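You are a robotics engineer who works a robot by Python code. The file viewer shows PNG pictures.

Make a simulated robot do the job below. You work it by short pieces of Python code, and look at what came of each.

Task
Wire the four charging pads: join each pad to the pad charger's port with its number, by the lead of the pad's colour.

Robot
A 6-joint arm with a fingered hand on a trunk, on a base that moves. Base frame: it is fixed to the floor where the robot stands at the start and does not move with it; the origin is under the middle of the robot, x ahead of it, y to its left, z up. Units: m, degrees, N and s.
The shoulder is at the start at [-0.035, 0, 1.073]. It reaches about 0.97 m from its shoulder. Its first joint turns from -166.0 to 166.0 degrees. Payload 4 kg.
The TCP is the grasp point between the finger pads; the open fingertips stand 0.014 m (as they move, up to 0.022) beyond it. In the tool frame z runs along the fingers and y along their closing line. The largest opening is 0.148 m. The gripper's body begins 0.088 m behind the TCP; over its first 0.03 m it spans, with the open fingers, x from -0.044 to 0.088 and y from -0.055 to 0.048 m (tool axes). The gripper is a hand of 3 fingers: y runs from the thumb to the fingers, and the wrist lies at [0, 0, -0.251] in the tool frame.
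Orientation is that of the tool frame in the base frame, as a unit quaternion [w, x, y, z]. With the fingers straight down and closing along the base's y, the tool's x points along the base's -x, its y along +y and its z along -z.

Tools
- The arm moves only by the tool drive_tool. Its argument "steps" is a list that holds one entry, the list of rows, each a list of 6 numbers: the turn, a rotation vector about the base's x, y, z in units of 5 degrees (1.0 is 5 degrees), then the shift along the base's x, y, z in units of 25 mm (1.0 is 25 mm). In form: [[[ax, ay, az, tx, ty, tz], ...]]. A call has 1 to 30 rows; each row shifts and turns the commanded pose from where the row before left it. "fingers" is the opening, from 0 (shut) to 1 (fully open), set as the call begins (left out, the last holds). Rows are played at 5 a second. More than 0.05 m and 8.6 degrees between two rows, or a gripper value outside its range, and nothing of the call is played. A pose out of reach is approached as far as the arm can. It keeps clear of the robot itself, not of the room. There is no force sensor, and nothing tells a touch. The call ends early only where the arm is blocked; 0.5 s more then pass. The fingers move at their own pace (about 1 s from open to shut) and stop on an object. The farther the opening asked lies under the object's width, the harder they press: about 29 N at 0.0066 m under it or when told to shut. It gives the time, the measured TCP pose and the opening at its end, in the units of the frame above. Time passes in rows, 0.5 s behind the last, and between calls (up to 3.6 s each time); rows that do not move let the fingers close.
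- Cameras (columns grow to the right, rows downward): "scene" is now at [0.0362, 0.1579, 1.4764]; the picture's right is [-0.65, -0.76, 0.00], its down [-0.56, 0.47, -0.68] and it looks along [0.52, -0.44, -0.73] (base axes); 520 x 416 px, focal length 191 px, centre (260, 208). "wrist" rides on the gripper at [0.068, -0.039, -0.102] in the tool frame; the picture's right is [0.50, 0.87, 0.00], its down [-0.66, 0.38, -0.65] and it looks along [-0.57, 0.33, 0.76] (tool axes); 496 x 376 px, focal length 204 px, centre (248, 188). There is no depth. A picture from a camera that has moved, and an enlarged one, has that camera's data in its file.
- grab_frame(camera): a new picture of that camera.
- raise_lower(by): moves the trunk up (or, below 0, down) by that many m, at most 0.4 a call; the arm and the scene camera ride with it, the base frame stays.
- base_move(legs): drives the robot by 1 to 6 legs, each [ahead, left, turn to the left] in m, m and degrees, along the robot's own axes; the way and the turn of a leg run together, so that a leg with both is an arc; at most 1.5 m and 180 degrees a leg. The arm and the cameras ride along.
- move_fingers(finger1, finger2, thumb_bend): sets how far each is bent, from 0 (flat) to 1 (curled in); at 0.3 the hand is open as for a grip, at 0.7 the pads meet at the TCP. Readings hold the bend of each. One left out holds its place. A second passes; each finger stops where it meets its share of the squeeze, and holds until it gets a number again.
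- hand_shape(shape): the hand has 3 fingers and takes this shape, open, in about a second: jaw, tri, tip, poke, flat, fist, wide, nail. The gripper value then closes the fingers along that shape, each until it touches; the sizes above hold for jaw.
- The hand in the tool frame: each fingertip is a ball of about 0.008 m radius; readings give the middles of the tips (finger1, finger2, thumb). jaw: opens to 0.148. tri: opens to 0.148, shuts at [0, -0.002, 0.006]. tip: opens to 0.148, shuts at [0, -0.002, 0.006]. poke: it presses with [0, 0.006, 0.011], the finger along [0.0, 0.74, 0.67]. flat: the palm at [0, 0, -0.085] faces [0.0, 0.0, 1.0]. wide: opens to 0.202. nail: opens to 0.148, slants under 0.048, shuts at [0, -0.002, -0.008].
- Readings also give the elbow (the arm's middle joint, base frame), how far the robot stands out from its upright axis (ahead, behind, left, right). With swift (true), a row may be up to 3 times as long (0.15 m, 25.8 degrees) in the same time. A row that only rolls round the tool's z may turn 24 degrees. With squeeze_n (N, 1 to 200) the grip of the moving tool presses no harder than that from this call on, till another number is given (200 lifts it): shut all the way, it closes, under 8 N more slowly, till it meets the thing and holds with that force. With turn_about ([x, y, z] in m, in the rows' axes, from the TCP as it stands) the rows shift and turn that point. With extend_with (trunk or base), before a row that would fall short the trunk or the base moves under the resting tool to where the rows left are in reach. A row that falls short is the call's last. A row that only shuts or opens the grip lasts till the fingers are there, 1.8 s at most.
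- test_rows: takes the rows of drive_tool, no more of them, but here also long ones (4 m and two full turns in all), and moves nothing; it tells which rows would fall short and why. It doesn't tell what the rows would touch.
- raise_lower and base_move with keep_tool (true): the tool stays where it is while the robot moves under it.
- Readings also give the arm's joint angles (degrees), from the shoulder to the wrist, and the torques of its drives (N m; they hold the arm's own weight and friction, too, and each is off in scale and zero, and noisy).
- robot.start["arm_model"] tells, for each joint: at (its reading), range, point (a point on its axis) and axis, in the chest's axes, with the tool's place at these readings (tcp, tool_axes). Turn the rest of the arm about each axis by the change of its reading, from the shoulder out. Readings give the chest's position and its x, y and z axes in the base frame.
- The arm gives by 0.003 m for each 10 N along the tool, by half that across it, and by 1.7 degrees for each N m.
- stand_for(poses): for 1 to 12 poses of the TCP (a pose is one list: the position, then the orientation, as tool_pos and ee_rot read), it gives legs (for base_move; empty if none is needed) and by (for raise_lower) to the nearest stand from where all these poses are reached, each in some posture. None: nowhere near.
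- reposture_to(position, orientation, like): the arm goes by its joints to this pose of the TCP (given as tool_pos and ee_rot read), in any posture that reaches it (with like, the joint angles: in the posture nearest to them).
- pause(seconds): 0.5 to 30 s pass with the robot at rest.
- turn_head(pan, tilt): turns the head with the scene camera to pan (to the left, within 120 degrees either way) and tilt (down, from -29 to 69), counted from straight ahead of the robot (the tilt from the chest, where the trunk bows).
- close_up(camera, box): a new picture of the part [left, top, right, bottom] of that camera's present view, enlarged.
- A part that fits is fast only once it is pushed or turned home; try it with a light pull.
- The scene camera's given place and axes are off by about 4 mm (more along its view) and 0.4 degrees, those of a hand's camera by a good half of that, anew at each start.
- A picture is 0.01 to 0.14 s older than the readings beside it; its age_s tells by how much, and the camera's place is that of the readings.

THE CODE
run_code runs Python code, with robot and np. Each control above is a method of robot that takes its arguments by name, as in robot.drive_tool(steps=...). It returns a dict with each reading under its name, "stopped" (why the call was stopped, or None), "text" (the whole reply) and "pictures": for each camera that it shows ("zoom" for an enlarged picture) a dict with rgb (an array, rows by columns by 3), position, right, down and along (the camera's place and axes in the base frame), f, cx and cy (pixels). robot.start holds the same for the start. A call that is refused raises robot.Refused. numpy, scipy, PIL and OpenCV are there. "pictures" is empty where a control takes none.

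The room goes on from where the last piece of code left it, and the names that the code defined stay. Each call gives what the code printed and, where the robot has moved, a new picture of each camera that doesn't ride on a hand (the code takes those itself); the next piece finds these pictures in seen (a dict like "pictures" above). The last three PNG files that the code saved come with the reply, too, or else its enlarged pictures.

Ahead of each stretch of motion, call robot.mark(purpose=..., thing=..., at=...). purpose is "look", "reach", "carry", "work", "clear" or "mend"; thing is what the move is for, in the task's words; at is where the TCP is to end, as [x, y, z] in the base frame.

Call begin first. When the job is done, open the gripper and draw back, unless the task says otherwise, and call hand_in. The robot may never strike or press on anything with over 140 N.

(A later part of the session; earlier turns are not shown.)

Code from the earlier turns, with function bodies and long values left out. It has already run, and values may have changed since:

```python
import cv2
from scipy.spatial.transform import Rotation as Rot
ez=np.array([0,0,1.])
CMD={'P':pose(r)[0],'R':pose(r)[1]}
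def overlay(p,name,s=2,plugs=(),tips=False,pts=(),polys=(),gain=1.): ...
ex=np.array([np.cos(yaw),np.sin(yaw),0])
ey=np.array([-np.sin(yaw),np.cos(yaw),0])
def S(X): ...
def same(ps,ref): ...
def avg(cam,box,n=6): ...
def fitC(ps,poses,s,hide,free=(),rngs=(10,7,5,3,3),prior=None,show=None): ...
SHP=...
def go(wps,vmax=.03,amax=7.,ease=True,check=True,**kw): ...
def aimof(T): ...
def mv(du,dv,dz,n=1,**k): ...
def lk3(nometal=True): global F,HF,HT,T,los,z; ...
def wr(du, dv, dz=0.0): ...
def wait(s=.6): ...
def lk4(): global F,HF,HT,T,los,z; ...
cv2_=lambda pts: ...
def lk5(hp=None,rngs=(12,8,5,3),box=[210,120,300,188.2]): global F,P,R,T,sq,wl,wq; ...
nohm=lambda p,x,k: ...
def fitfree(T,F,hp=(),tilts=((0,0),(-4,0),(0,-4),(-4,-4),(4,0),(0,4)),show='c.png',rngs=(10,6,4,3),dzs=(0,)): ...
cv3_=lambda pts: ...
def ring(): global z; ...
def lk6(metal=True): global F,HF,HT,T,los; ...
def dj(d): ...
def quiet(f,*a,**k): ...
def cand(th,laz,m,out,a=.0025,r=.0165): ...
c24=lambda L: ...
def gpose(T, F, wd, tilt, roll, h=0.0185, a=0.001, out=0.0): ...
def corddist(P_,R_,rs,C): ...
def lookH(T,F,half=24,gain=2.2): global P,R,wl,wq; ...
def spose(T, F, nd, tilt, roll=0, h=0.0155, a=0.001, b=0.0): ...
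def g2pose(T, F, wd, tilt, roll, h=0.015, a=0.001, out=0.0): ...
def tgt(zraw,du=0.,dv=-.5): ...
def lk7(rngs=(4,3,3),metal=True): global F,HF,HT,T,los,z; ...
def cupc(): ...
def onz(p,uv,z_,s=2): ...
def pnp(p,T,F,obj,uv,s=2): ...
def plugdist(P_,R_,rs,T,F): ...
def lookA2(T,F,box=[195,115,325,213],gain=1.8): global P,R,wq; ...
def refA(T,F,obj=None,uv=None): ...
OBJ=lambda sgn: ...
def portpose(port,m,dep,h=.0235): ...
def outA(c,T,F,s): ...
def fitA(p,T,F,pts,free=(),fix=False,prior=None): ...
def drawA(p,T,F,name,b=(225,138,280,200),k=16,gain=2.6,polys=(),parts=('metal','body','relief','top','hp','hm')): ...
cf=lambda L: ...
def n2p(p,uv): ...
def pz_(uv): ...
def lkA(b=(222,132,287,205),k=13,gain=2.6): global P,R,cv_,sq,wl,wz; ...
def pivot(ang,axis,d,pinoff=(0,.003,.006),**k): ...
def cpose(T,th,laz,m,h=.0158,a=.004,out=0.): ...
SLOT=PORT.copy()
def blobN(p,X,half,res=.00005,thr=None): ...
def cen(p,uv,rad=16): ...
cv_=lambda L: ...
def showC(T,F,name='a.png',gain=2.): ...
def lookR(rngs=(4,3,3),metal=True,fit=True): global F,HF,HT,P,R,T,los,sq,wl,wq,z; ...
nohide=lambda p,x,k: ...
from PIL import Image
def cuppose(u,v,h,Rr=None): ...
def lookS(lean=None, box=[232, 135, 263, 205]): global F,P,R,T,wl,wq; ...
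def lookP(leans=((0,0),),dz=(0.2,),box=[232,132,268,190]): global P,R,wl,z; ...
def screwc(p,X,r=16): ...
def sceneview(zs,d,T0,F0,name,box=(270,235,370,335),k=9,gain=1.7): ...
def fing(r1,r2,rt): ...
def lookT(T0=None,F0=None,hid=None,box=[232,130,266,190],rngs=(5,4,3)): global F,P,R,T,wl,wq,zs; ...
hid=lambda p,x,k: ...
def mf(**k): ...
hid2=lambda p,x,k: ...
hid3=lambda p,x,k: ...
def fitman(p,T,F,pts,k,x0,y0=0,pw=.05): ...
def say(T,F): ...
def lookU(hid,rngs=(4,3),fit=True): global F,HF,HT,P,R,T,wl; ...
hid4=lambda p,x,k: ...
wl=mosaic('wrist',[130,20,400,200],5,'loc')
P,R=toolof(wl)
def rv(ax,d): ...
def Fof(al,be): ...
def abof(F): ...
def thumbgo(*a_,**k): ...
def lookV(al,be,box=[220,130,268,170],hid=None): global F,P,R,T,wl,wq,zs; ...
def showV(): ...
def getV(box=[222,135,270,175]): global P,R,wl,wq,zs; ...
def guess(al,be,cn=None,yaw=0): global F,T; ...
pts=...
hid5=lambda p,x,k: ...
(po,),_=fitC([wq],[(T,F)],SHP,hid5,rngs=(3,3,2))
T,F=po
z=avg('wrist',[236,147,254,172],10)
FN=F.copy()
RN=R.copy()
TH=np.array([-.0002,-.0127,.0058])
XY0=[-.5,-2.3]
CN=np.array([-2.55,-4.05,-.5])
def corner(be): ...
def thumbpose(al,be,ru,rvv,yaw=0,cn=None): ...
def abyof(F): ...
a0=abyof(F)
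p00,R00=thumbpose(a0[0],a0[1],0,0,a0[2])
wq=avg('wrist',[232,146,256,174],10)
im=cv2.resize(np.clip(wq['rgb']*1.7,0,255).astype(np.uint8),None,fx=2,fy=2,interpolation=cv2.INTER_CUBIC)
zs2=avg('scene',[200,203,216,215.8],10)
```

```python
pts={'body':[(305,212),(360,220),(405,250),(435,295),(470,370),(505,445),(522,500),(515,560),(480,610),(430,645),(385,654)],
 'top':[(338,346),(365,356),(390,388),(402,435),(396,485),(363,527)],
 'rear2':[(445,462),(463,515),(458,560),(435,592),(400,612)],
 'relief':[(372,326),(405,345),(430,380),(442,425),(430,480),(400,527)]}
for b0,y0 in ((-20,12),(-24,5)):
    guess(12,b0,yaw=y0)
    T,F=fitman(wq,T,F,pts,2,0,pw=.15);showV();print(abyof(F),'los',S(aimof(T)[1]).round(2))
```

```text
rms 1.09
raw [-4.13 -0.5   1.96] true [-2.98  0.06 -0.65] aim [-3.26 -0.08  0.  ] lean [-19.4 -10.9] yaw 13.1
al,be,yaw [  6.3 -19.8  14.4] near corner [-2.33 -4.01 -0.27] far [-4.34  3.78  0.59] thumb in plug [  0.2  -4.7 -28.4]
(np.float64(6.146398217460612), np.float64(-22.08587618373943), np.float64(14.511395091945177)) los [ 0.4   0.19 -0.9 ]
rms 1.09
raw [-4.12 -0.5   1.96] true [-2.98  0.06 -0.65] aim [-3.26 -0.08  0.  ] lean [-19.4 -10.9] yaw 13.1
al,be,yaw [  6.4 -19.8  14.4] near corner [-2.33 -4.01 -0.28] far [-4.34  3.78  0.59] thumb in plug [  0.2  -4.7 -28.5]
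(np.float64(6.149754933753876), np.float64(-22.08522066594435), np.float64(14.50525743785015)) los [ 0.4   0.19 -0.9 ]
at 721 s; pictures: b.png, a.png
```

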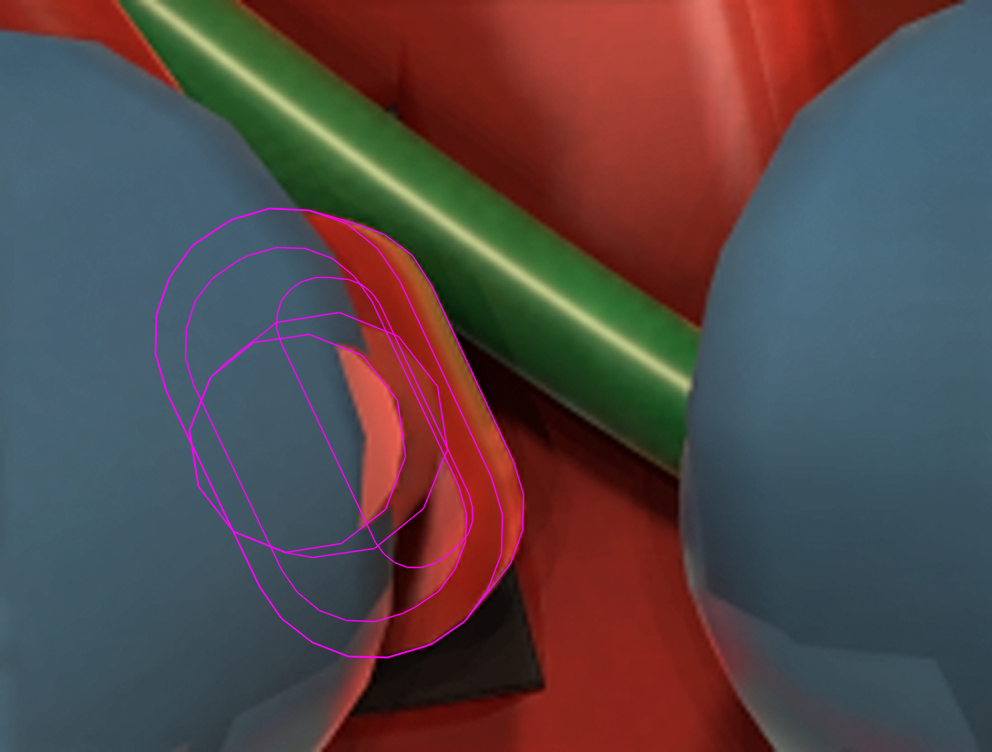

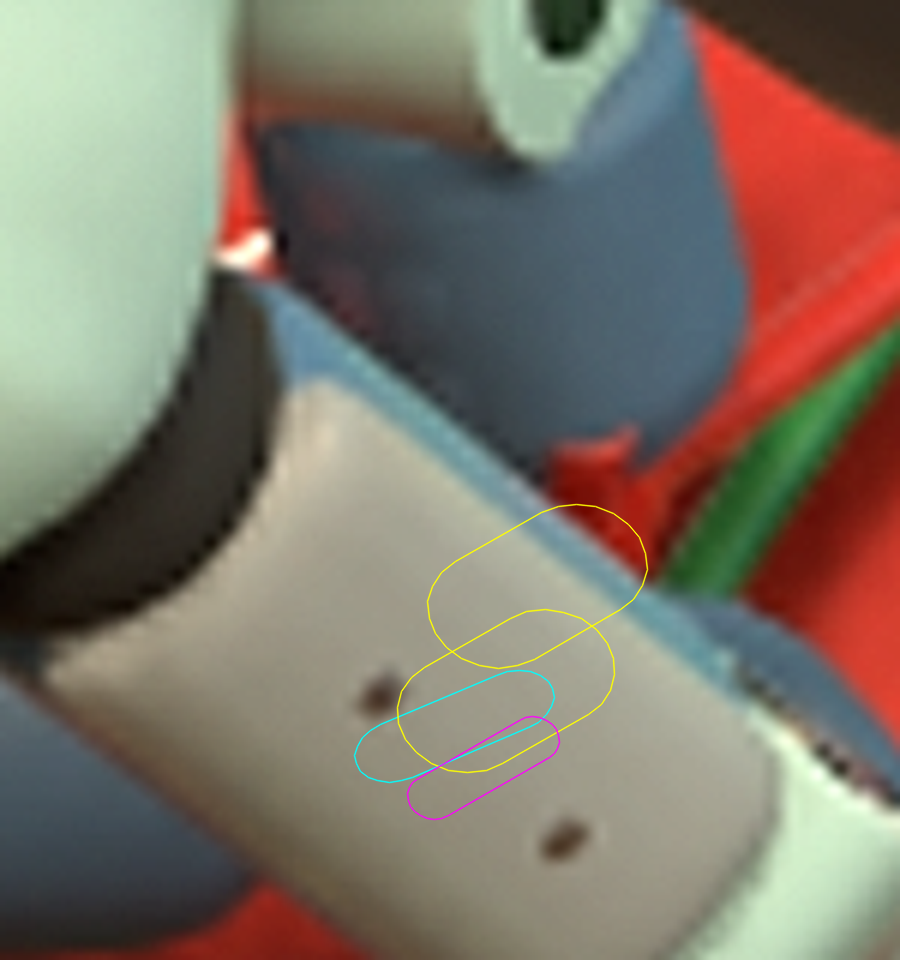

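```python
LT=21.4;RB=7.3
def tipoutline():
    t=np.linspace(0,2*np.pi,48,endpoint=False);return np.c_[np.sign(np.cos(t))*2.87+1.18*np.cos(t),1.18*np.sin(t),0*t]*.001
TO=tipoutline()
def ontop(c):
    q=np.array([np.clip(c[0],-2.45,2.45),0.]);d=c[:2]-q;n_=np.linalg.norm(d);e=q+d*min(1,3.0/max(n_,1e-9));e=np.r_[e,-LT];n=(c-e)/np.linalg.norm(c-e);return e,n
def rocksim(T0,F0,c0,R0,legs,N=30):
    # legs: (alpha,beta,hand turn about u,hand turn about v); foot rolls on the pad without spin, thumb rolls on the top
    T_,F_,Rh=T0.copy(),F0.copy(),R0.copy();c=np.array(c0,float);e,n=ontop(c);c=e+RB*n;out=[]
    def rec():
        w_=TO@F_.T;lo=T_+w_[np.argmin(w_[:,2])];e,n=ontop(c);E=T_+F_@e*.001;s_=(E-lo)/np.linalg.norm(E-lo)
        return dict(T=T_.copy(),F=F_.copy(),R=Rh.copy(),th=T_+F_@c*.001,c=c.copy(),strut=np.degrees(np.arcsin(S(s_)[:2])),mis=np.degrees(np.arccos(s_@(F_@n))),aby=np.array(abyof(F_)))
    out.append(rec())
    for al,be,hu,hv in legs:
        a1,b1,y_=abyof(F_)
        for i in range(1,N+1):
            a_,b_=a1+(al-a1)*i/N,b1+(be-b1)*i/N;y_-=np.sin(np.radians(a_))*(be-b1)/N
            Fn=rv(ez,y_)@Fof(a_,b_);w_=TO@F_.T;wt=np.exp(-(w_[:,2]-w_[:,2].min())/.00005);k_=(wt[:,None]*TO).sum(0)/wt.sum()
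            T_=T_+F_@k_-Fn@k_
            Rn=rv(ex,-hv/N)@rv(ey,hu/N)@Rh
            om=Rot.from_matrix((Fn.T@Rn)@(F_.T@Rh).T).as_rotvec();e,n=ontop(c);c=c+np.cross(om,RB*n);e,n=ontop(c);c=e+RB*n
            F_,Rh=Fn,Rn
            if i%(N//5)==0: out.append(rec())
    return out
def simprint(o):
    for q in o[::5]: print('aby',q['aby'].round(1),'tip',(S(q['T']-SLOT)*1000).round(2),'thumb',(S(q['th']-SLOT)*1000).round(1),'on top',q['c'].round(1),'strut',q['strut'].round(1),'mismatch',q['mis'].round(1))
def simnow(legs):
    a,los=aimof(T);Tt=T+los*.002;return rocksim(Tt,F,F.T@(P+R@wl['tips'][2]-Tt)*1000,R,legs)
o=simnow([(23,-20,0,0),(23,14,0,0),(0,8,0,0),(0,-22,-4,-4),(0,-38,-12,0)]);simprint(o)
print(max(np.hypot(*q['strut']) for q in o[:16]))
```

```text
aby [  6.1 -22.1  14.5] tip [-3.33 -0.12  0.16] thumb [-8.6 -4.8 28.2] on top [  0.2  -4.7 -28.5] strut [-11.1  -1. ] mismatch 8.3
aby [ 23. -20.  14.] tip [-3.21 -0.45  1.11] thumb [ -6.3 -10.8  28. ] on top [ -1.9  -4.5 -28.5] strut [ -7.6 -10. ] mismatch 14.9
aby [23.  14.   0.7] tip [-2.34 -0.34  1.04] thumb [ 5.5 -9.3 27.2] on top [ -1.9  -0.8 -28.7] strut [14.3 -6.9] mismatch 15.2
aby [-0.   8.   1.8] tip [-2.44  0.01 -0.44] thumb [ 3.1 -0.8 27.8] on top [  1.   -1.6 -28.7] strut [ 9.2 -9.9] mismatch 10.3
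aby [  0.  -22.    1.8] tip [-2.52  0.01 -0.21] thumb [-8.6 -1.7 28. ] on top [  1.5  -4.8 -28.5] strut [-11.    3.3] mismatch 5.1
aby [  0.  -38.    1.8] tip [-2.68  0.    0.06] thumb [-15.9  -1.9  25.7] on top [  1.4  -5.3 -28.3] strut [-27.    2.9] mismatch 8.5
15.850789604114375
at 721 s; pictures: none, as the robot has not moved
```

```python
def rockgo(legs,dz=0,**k):
    o=simnow(legs);simprint(o);tp=wl['tips'][2];p0_=o[0]['th']-o[0]['R']@tp;Pc,Rc=CMD['P'].copy(),CMD['R'].copy()
    n=len(o)-1
    wps=[(Pc+(q['th']-q['R']@tp-p0_)+ez*dz*.001*(i+1)/n,q['R']@o[0]['R'].T@Rc) for i,q in enumerate(o[1:])]
    go(wps,vmax=.002,amax=2.,**k);return o[-1]
def useq(q):
    global T,F
    F=q['F'];a,los=aimof(q['T']);T=q['T']-los*.002
q=rockgo([(24,-19,0,0),(24,3,0,0)],dz=.2)
getV([226,140,266,176]);useq(q);showV();overlay(wq,'c.png',2,gain=1.7)
```

```text
aby [  6.1 -22.1  14.5] tip [-3.33 -0.12  0.16] thumb [-8.6 -4.8 28.2] on top [  0.2  -4.7 -28.5] strut [-11.1  -1. ] mismatch 8.3
aby [ 24.  -19.   13.7] tip [-3.18 -0.47  1.15] thumb [ -5.9 -11.1  28. ] on top [ -2.   -4.4 -28.6] strut [ -6.5 -10.5] mismatch 15.1
aby [24.   3.   4.7] tip [-2.61 -0.38  1.04] thumb [ 1.8 -9.9 27.9] on top [ -2.   -2.1 -28.7] strut [ 8.4 -7.5] mismatch 16.4
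rows 8 t 723.2 pos [ 0.7433 -0.1171  0.8519] err mm [ 0.3 -2.4 -0.9] deg [ 0.26  0.04 -0.08] j [-5.5, 42.3, 0.0, 77.5, -33.6, 47.5, -97.4] tq [0.68, -20.13, 0.03, -5.75, -0.02, -0.1, -0.02] bend [0.67, 0.67, 0.68] tips [[0.0118, 0.0057, 0.0058], [-0.0117, 0.0066, 0.0052], [0.0004, -0.0118, 0.0064]]
['rs1', 'rs2', 'gs1', 'gs2'] tq [-20.13, -5.75] tcp [-6.33 -0.93 28.97] [[-17.4, -7.1, 22.3], [-0.7, 9.4, 20.6], [2.3, -11.2, 28.0]] r [13.1 13.4 11.8] cmd-tcp [ 1.7  3.8 -0.4]
raw [-3.28 -0.84  2.87] true [-2.3  -0.17  0.22] aim [-2.22 -0.12  0.  ] lean [  4.9 -22.9] yaw 5.3
al,be,yaw [24.1  4.9  4.3] near corner [-2.3  -4.07 -0.6 ] far [-2.91  3.31  2.69] thumb in plug [ -0.7  -2.4 -29.3]
at 724 s; pictures: scene, b.png, a.png, c.png
```

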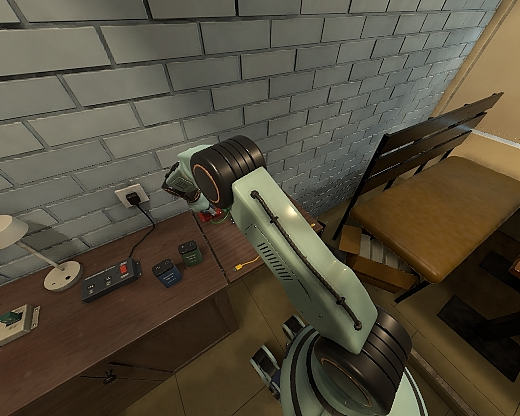

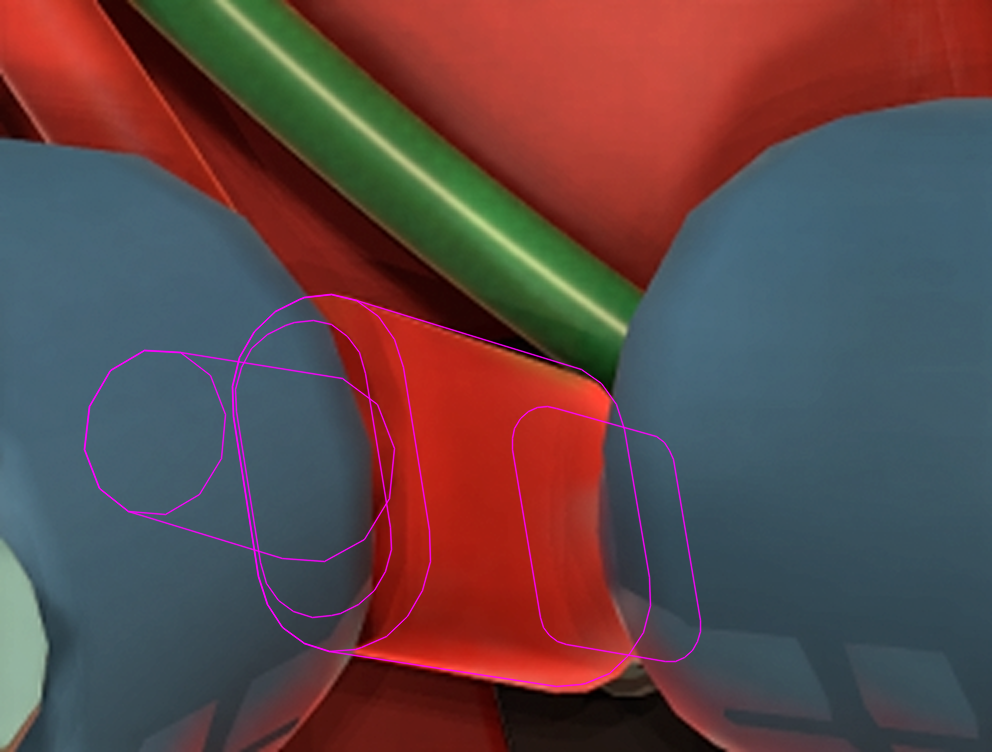

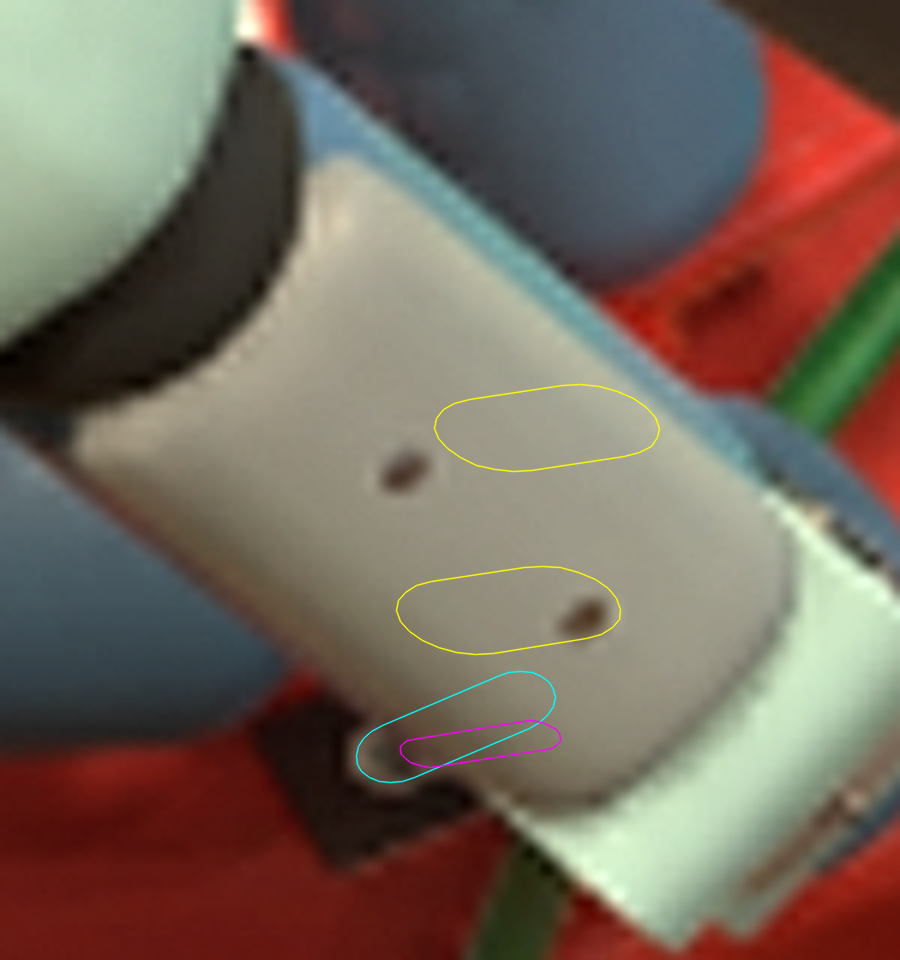

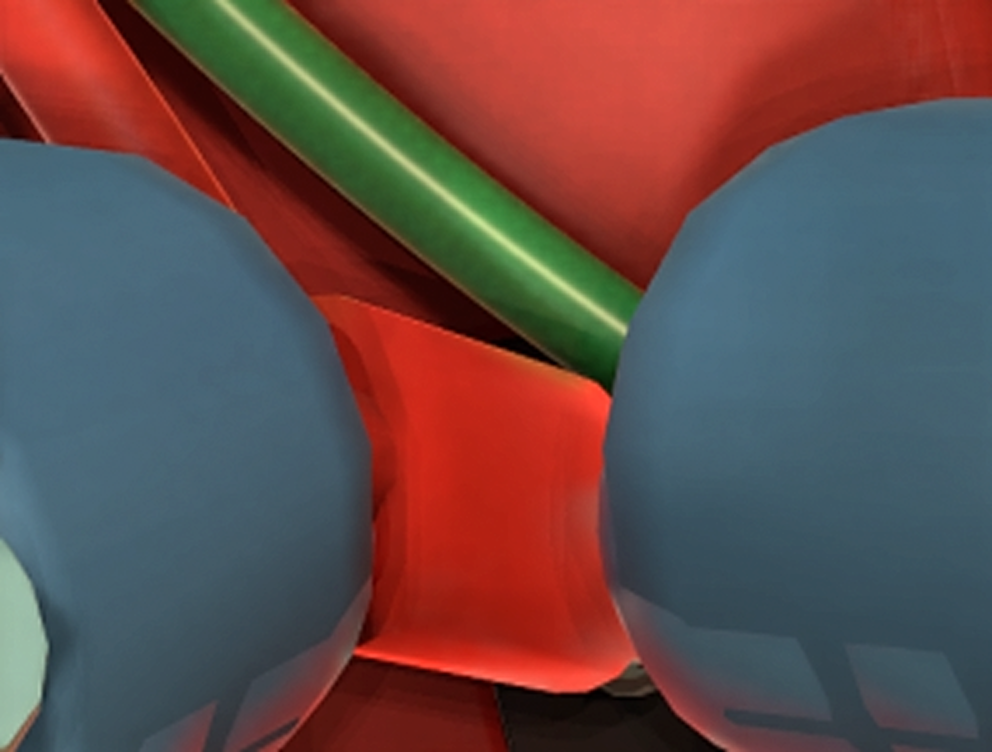

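```python
pts={'body':[(345,296),(450,332),(560,368),(595,380),(610,398),(357,655),(450,672),(560,693),(590,691),(615,675),(632,660)],
 'rear1':[(380,335),(400,390),(406,470),(404,560),(392,615)]}
T,F=fitman(wq,T,F,pts,2,0,pw=.15);showV();print(abyof(F))
hid5=lambda p,x,k:((x[:,0]<190)&(x[:,1]>170)&(x[:,1]<322))|(x[:,0]<165)|((x[:,0]>298)&(x[:,1]>198)&(x[:,1]<325))|(x[:,0]>315)|(k=='relief')|(k=='top')|(k=='metal')
(po,),_=fitC([wq],[(T,F)],SHP,hid5,rngs=(3,3,2));T,F=po;showV();print(abyof(F))
g=wq['rgb'][...,0].astype(float);g=np.clip((g-90)*3.5,0,255).astype(np.uint8);Image.fromarray(cv2.resize(g,None,fx=2,fy=2,interpolation=cv2.INTER_CUBIC)).save('c.png')
```

```text
rms 1.35
raw [-3.61 -0.26  2.8 ] true [-2.64  0.42  0.15] aim [-2.59  0.46  0.  ] lean [  7.2 -24.6] yaw 4.4
al,be,yaw [26.   7.2  2.9] near corner [-2.74 -3.42 -0.8 ] far [-3.15  3.85  2.74] thumb in plug [ -1.3  -1.6 -29.7]
(np.float64(25.952459575243555), np.float64(5.7983181813501465), np.float64(3.175958154402478))
med res 0.24 n 180 {}
raw [-3.97 -0.39  3.5 ] true [-3.01  0.29  0.85] aim [-2.69  0.51  0.  ] lean [  7.6 -24.8] yaw 4.6
al,be,yaw [26.3  7.7  2.9] near corner [-3.1  -3.54 -0.12] far [-3.52  3.71  3.46] thumb in plug [ -1.2  -1.8 -29.1]
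(np.float64(26.234299827484914), np.float64(6.215129390533202), np.float64(3.2838801253039707))
at 724 s; pictures: b.png, a.png, c.png
```

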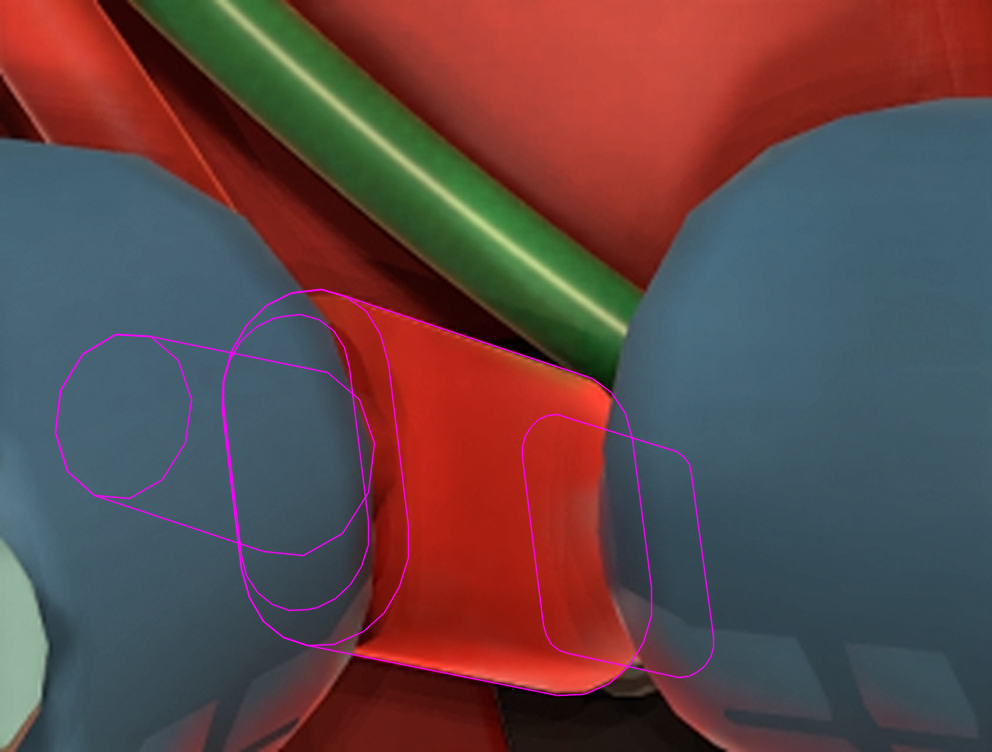

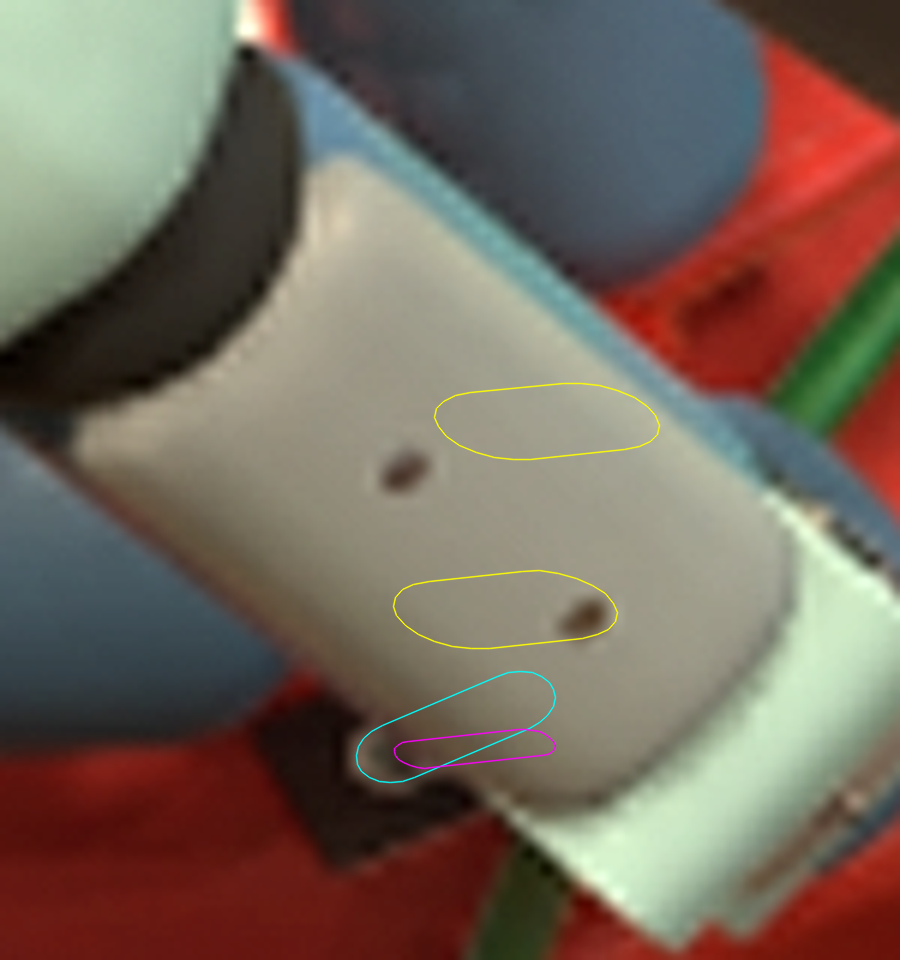

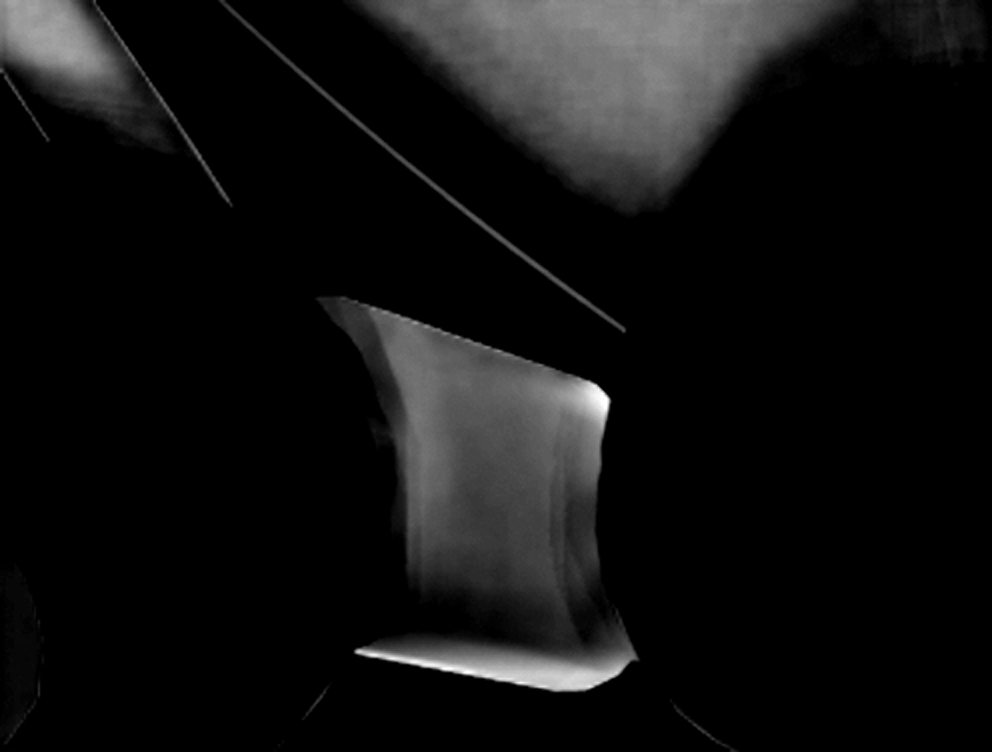

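```python
a,los=aimof(T);T=T+los*.0005
q=rockgo([(0,4,0,0),(-3,-15,-8,0)],dz=.2)
getV([226,140,266,176]);useq(q);showV();overlay(wq,'c.png',2,gain=1.7)
```

```text
aby [26.2  6.2  3.3] tip [-3.14  0.2   1.22] thumb [  2.2 -10.9  27.2] on top [ -1.3  -1.6 -28.7] strut [  9.9 -11.3] mismatch 14.4
aby [-0.   4.   3.8] tip [-3.2   0.61 -0.48] thumb [ 0.7 -1.1 28. ] on top [  2.   -1.8 -28.7] strut [  6.4 -12.4] mismatch 12.9
aby [ -3.  -15.    3.3] tip [-3.26  0.62 -0.17] thumb [-7.5 -0.4 28.5] on top [  2.3  -3.2 -28.7] strut [ -3.3 -11.4] mismatch 16.8
rows 10 t 726.1 pos [ 0.7355 -0.1063  0.8529] err mm [ 0.8 -3.2 -0.1] deg [ 0.16 -0.18 -0.11] j [-7.5, 38.6, 0.0, 87.8, -46.5, 38.3, -80.5] tq [0.09, -20.06, 0.22, -5.59, -0.21, -0.17, 0.02] bend [0.67, 0.67, 0.67] tips [[0.0118, 0.0057, 0.0058], [-0.0115, 0.0061, 0.0067], [0.0005, -0.0133, 0.0066]]
['rs2', 'gs1', 'gs2', 'three'] tq [-20.06, -5.59] tcp [-15.5    9.8   28.42] [[-25.6, 3.7, 20.3], [-8.1, 19.1, 19.9], [-6.0, -1.6, 29.2]] r [13.1 13.  13.3] cmd-tcp [1.2 3.5 0.4]
raw [-4.23  0.29  1.54] true [-2.82  0.77 -0.94] aim [-3.36  0.59  0.  ] lean [-15.    2.1] yaw 3.6
al,be,yaw [ -3.  -15.1   3.2] near corner [-3.03 -3.42  0.04] far [-3.49  4.66 -0.38] thumb in plug [  3.6  -4.8 -28.9]
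at 726 s; pictures: scene, b.png, a.png, c.png
```

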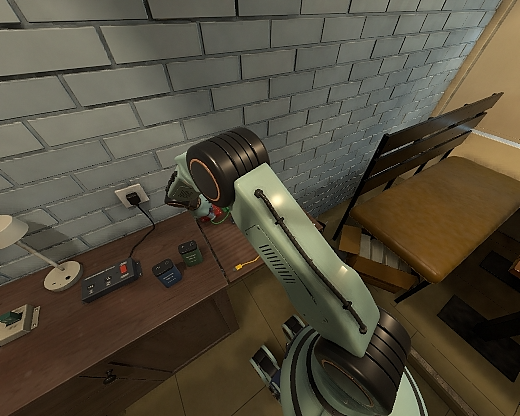

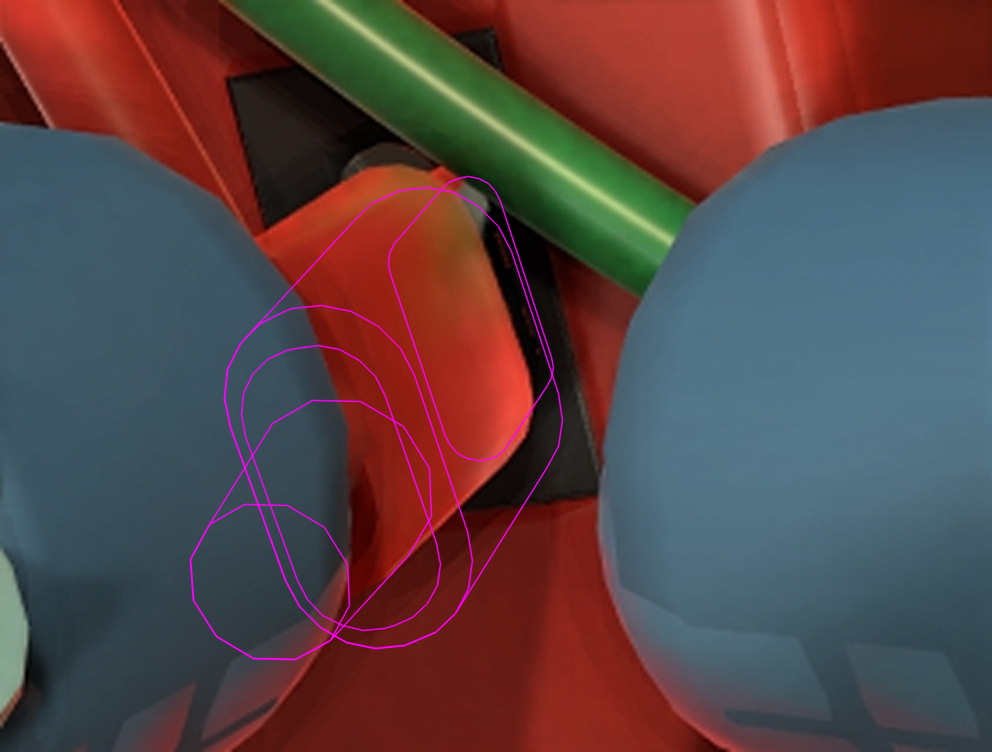

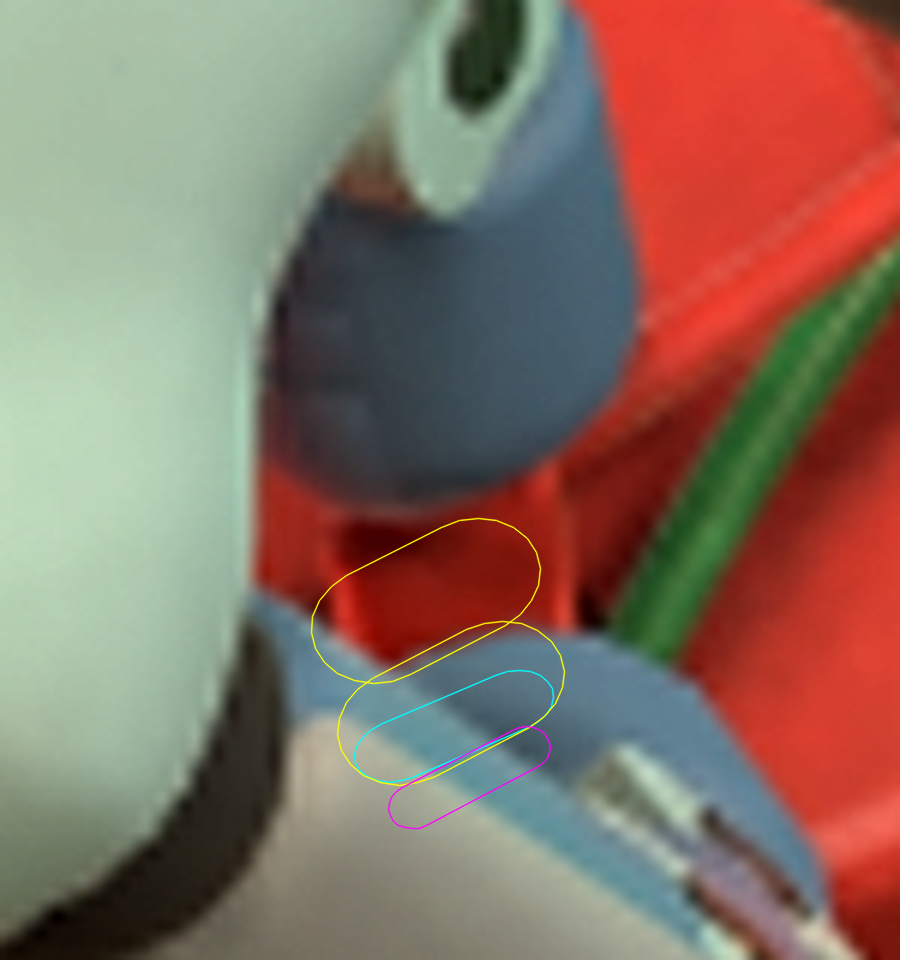

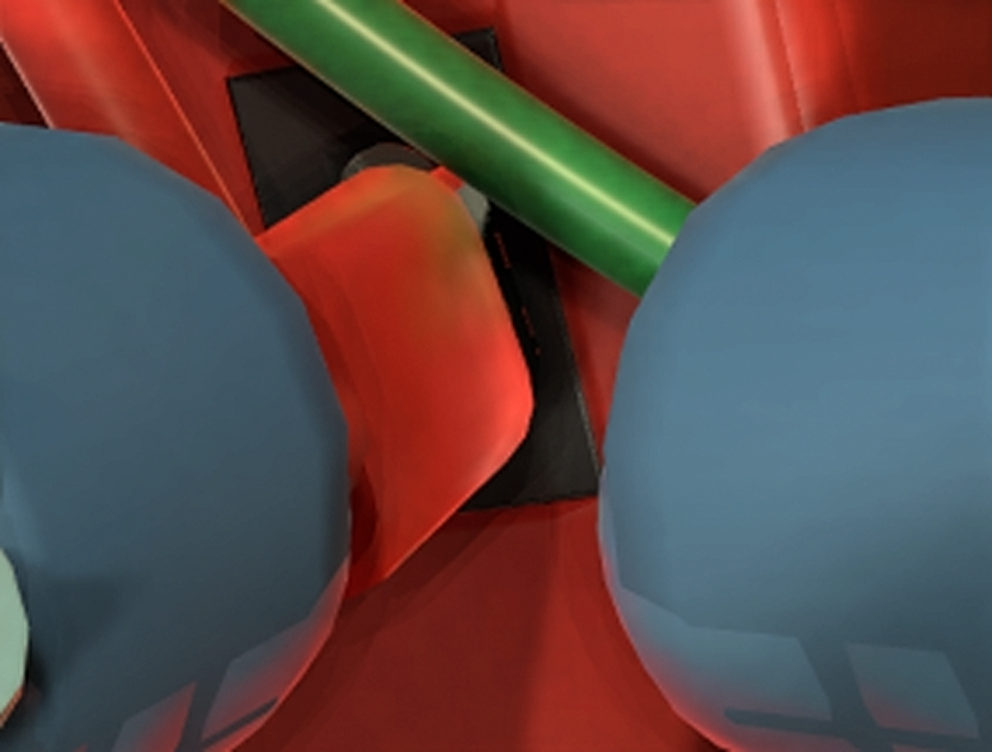

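```python
def refine(pts=None,rngs=(3,3,2),metal=False):
    global T,F
    if pts: T,F=fitman(wq,T,F,pts,2,0,pw=.15);print('man',np.round(abyof(F),1));say(T,F)
    im=wq['rgb'].astype(float);blue=cv2.dilate(((im[...,2]>im[...,0]*1.15)&(im[...,2]>35)).astype(np.uint8),np.ones((9,9),np.uint8))
    def hd(p,x,k):
        xi=np.clip(np.round(x).astype(int),0,[blue.shape[1]-1,blue.shape[0]-1]);return (blue[xi[:,1],xi[:,0]]>0)|(k in(('relief','top') if metal else ('relief','top','metal')))
    (po,),_=fitC([wq],[(T,F)],SHP,hd,rngs=rngs);T,F=po;showV();print('aby',np.round(abyof(F),1))
refine({'body':[(260,236),(310,206),(365,171),(400,165),(435,176),(465,210),(490,270),(515,340),(533,400),(527,437),(470,497),(420,544),(385,578)],
 'metal':[(445,167),(465,180),(486,205),(505,255),(527,315),(539,352)],
 'rear1':[(335,330),(358,390),(385,470),(394,520)]})
```

```text
rms 1.35
man [  0.3 -11.6   5.8]
raw [-4.71 -0.28  3.18] true [-3.29  0.19  0.69] aim [-2.89  0.32  0.  ] lean [-11.4  -1.4] yaw 5.7
med res 0.16 n 217 {}
raw [-4.52 -0.42  2.31] true [-3.1   0.04 -0.18] aim [-3.2   0.01  0.  ] lean [-10.6  -0.2] yaw 5.6
al,be,yaw [ -0.8 -10.6   5.5] near corner [-3.15 -4.13  0.65] far [-3.93  3.93  0.54] thumb in plug [  1.7  -2.7 -28.6]
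aby [ -0.8 -10.6   5.5]
at 726 s; pictures: b.png, a.png
```

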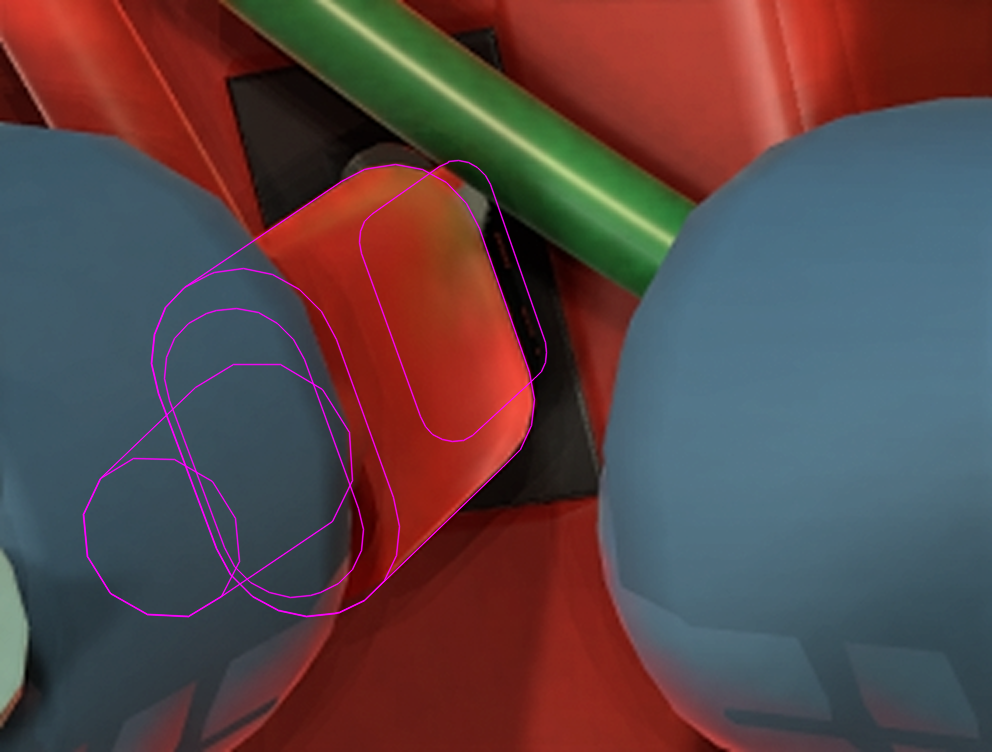

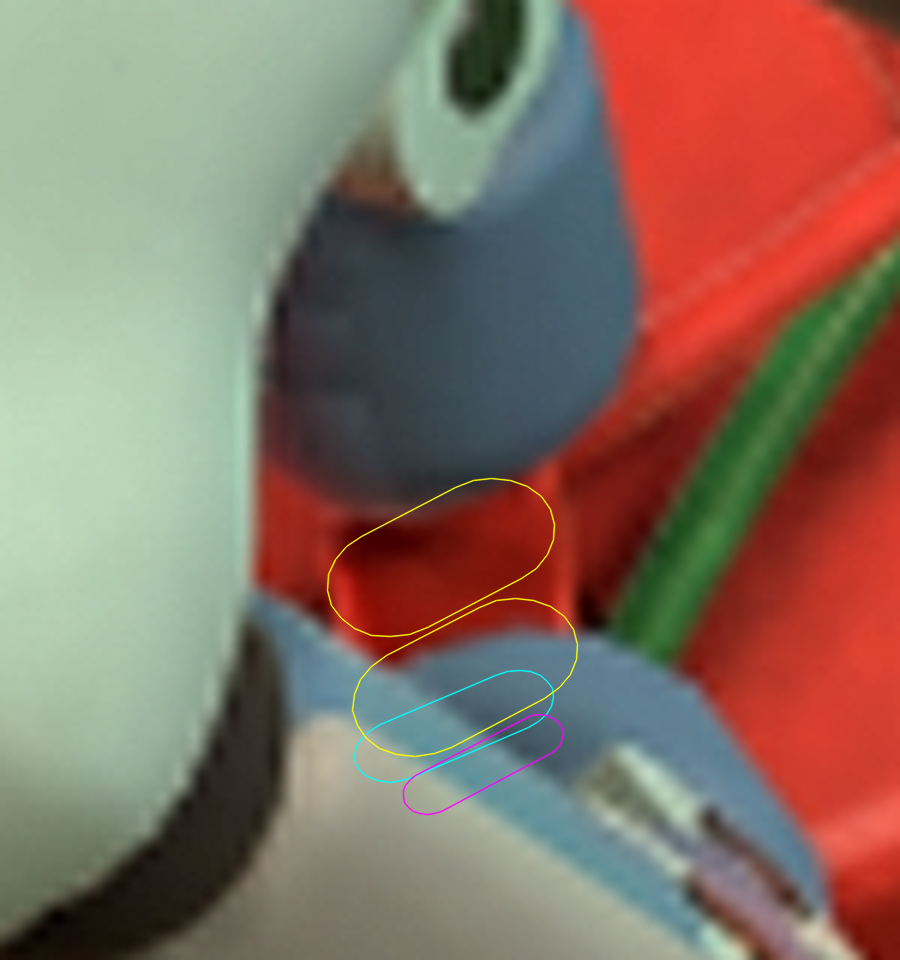

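```python
def ground(dz=-.5):
    # slide the fit along the line of sight till the foot's lowest point stands on the pad
    global T
    a,los=aimof(T);Tt=T+los*.002;lo=(Tt-SLOT)[2]+(TO@F.T)[:,2].min();T=T+los*(lo-dz*.001)/(-los[2])
    Tt=T+los*.002;print('grounded: near',(S(Tt+F[:,0]*.00405-SLOT)*1000).round(2),'far',(S(Tt-F[:,0]*.00405-SLOT)*1000).round(2),'thumb',(F.T@(P+R@wl['tips'][2]-Tt)*1000).round(1))
ground()
q=rockgo([(0,-22,0,0),(24,-22,0,0),(24,8,0,0),(0,4,0,0),(-1,-12,0,0)],dz=0)
getV([226,140,266,176]);useq(q);showV();overlay(wq,'c.png',2,gain=1.7)
```

```text
grounded: near [-2.68 -3.98 -0.19] far [-3.45  4.09 -0.3 ] thumb [  1.8  -2.4 -29.5]
aby [ -0.8 -10.6   5.5] tip [-3.06  0.05 -0.24] thumb [-5.9 -1.6 28.4] on top [  1.8  -2.4 -28.7] strut [ -0.1 -11.8] mismatch 15.6
aby [  0.  -22.    5.4] tip [-3.13  0.04 -0.05] thumb [-10.1  -2.3  27.9] on top [  1.7  -3.8 -28.7] strut [-11.2   2.1] mismatch 5.6
aby [ 24.  -22.    5.4] tip [-3.08 -0.41  1.26] thumb [ -9.3 -11.3  27.3] on top [ -1.3  -3.8 -28.7] strut [-10.8 -11.5] mismatch 13.6
aby [24.   8.  -6.8] tip [-2.29 -0.41  1.14] thumb [  1.  -11.4  27.5] on top [ -1.1  -0.6 -28.7] strut [  7.3 -11.2] mismatch 13.5
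aby [-0.  4. -6.] tip [-2.3  -0.06 -0.42] thumb [ 0.6 -2.3 28.1] on top [  1.9  -1.1 -28.7] strut [  2.4 -13. ] mismatch 12.7
aby [ -1.  -12.   -6.1] tip [-2.33 -0.05 -0.28] thumb [-5.4 -1.3 28.5] on top [  2.1  -3.1 -28.7] strut [ -2.2 -12. ] mismatch 16.4
rows 20 t 730.2 pos [ 0.7351 -0.105   0.8524] err mm [-0.2 -2.2 -0.6] deg [ 0.3  -0.25 -0.07] j [-7.6, 38.7, 0.0, 87.4, -46.2, 38.4, -80.8] tq [0.34, -21.28, 0.07, -6.27, -0.26, 0.0, -0.09] bend [0.67, 0.67, 0.67] tips [[0.0118, 0.0057, 0.0058], [-0.0115, 0.0061, 0.0067], [0.0005, -0.0133, 0.0066]]
['rs1', 'rs2', 'gs1', 'gs2', 'three', 'rt'] tq [-21.28, -6.27] tcp [-14.19  10.83  28.65] [[-24.3, 4.7, 20.5], [-6.8, 20.2, 20.1], [-4.7, -0.6, 29.4]] r [13.1 13.  13.3] cmd-tcp [0.3 2.7 0.2]
raw [-3.3  -0.36  1.44] true [-1.89  0.09 -1.05] aim [-2.49 -0.1   0.  ] lean [-11.7   2.2] yaw -6.0
al,be,yaw [ -1.  -11.8  -6.1] near corner [-2.76 -4.08 -0.21] far [-1.9   3.98 -0.35] thumb in plug [  1.3  -3.9 -29.5]
at 730 s; pictures: scene, b.png, a.png, c.png
```

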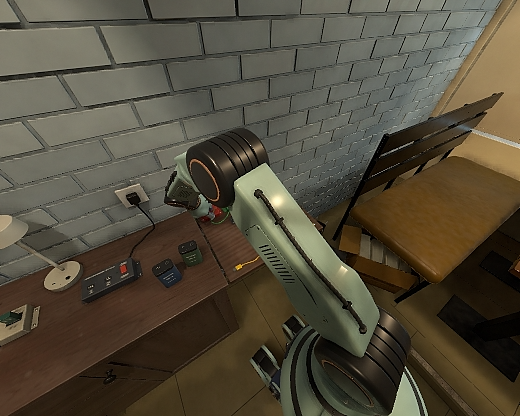

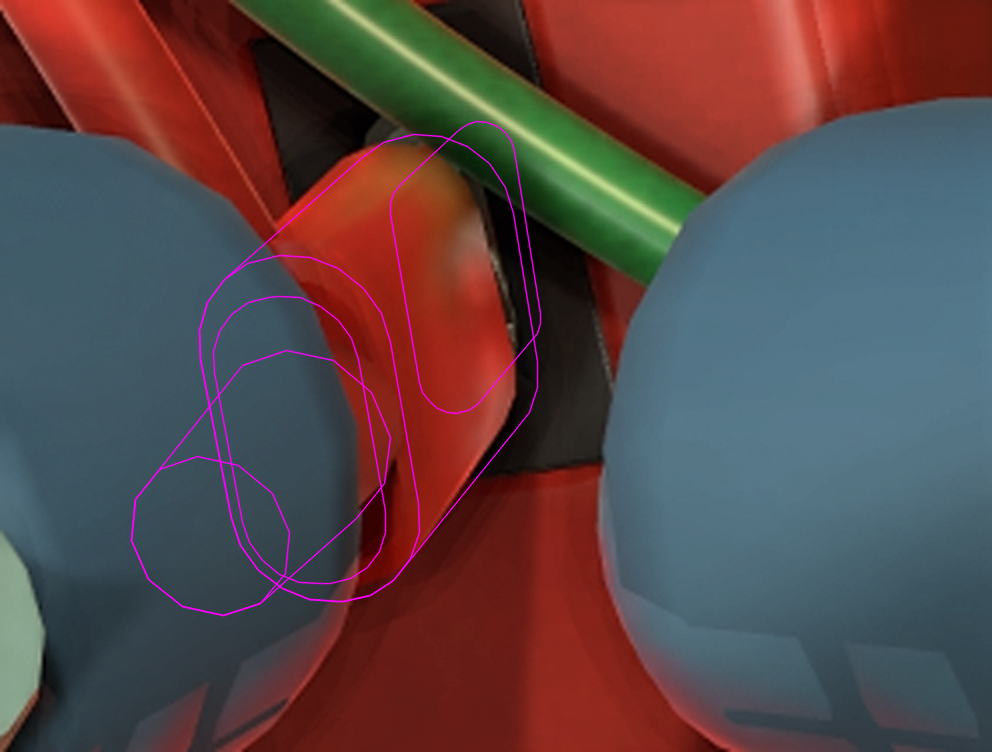

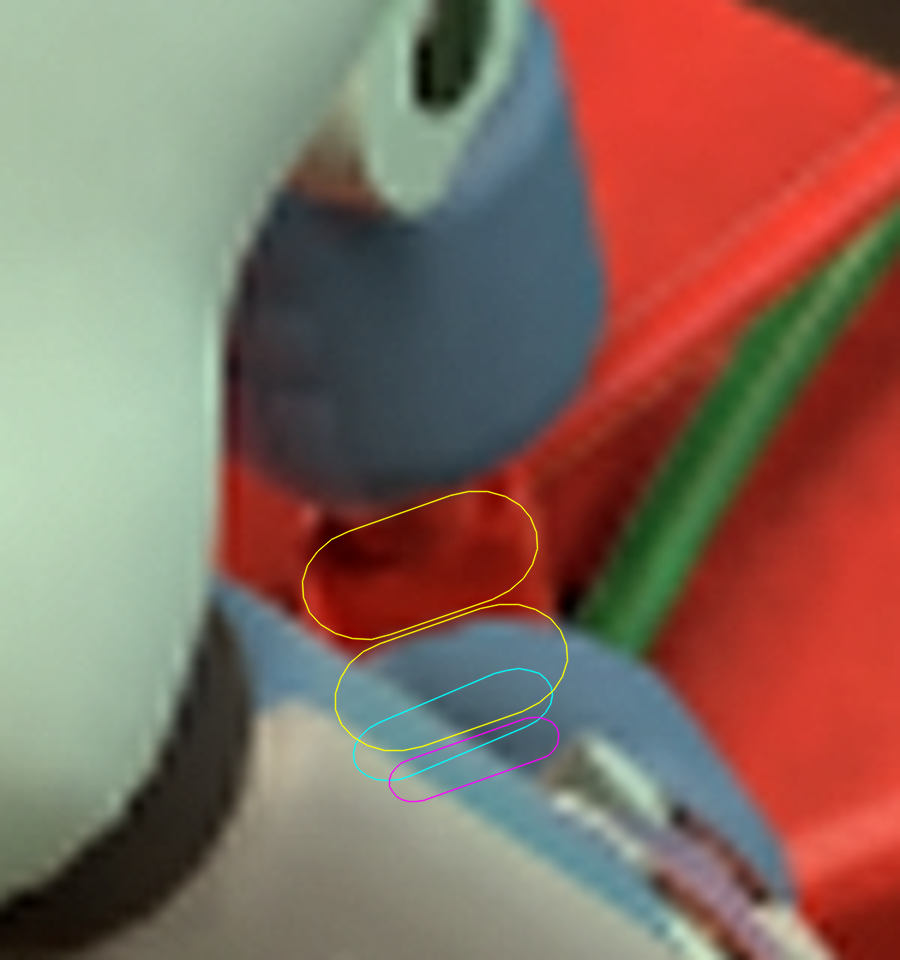

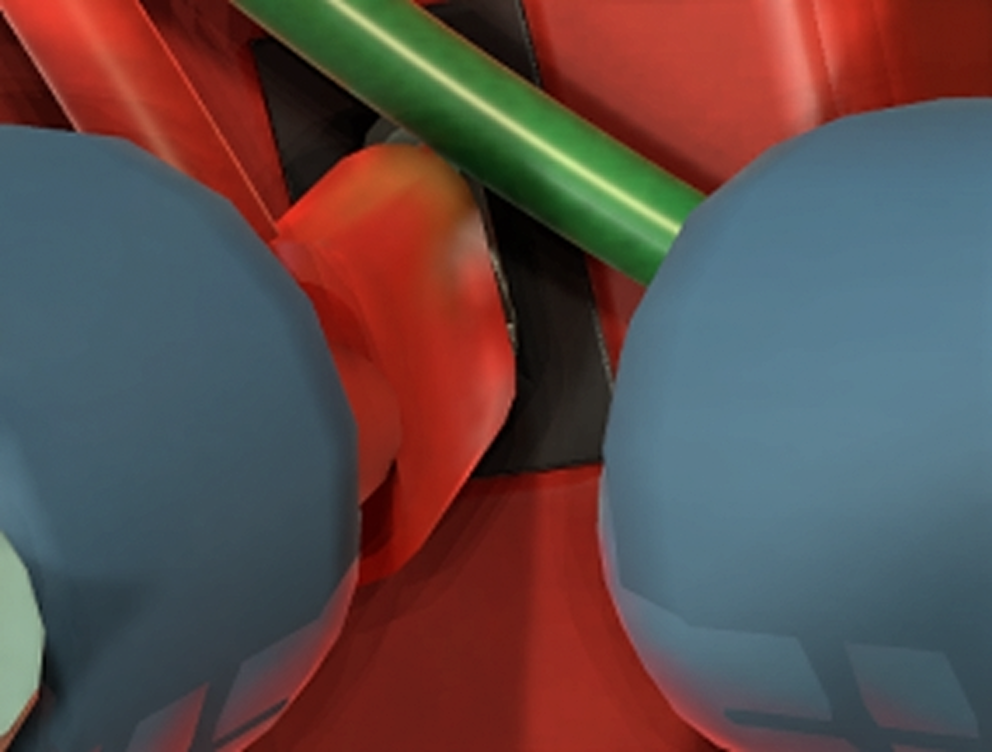

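```python
refine({'body':[(280,220),(320,182),(355,154),(390,143),(430,148),(462,178),(482,225),(503,300),(515,360),(512,410),(470,480),(420,548),(390,575)],
 'rear1':[(335,272),(365,320),(392,410),(410,490)],
 'rear2':[(325,297),(352,335),(395,480),(390,525),(378,545)]})
z=avg('wrist',[238,144,254,164],12);overlay(z,'c.png',2,gain=2.2)
```

```text
rms 2.59
man [ -1.  -14.8  -0.2]
raw [-1.26  0.16  0.39] true [ 0.16  0.62 -2.09] aim [-1.04  0.24  0.  ] lean [-14.6   1.1] yaw -0.1
med res 0.39 n 208 {}
raw [-0.3   0.21 -1.73] true [ 1.12  0.66 -4.22] aim [-1.3 -0.1  0. ] lean [-13.8   2.4] yaw 2.5
al,be,yaw [ -3.  -14.    2.1] near corner [ 0.83 -3.52 -3.23] far [ 0.53  4.57 -3.66] thumb in plug [  2.6  -2.6 -33.1]
aby [ -3.  -13.9   2.1]
at 730 s; pictures: b.png, a.png, c.png
```

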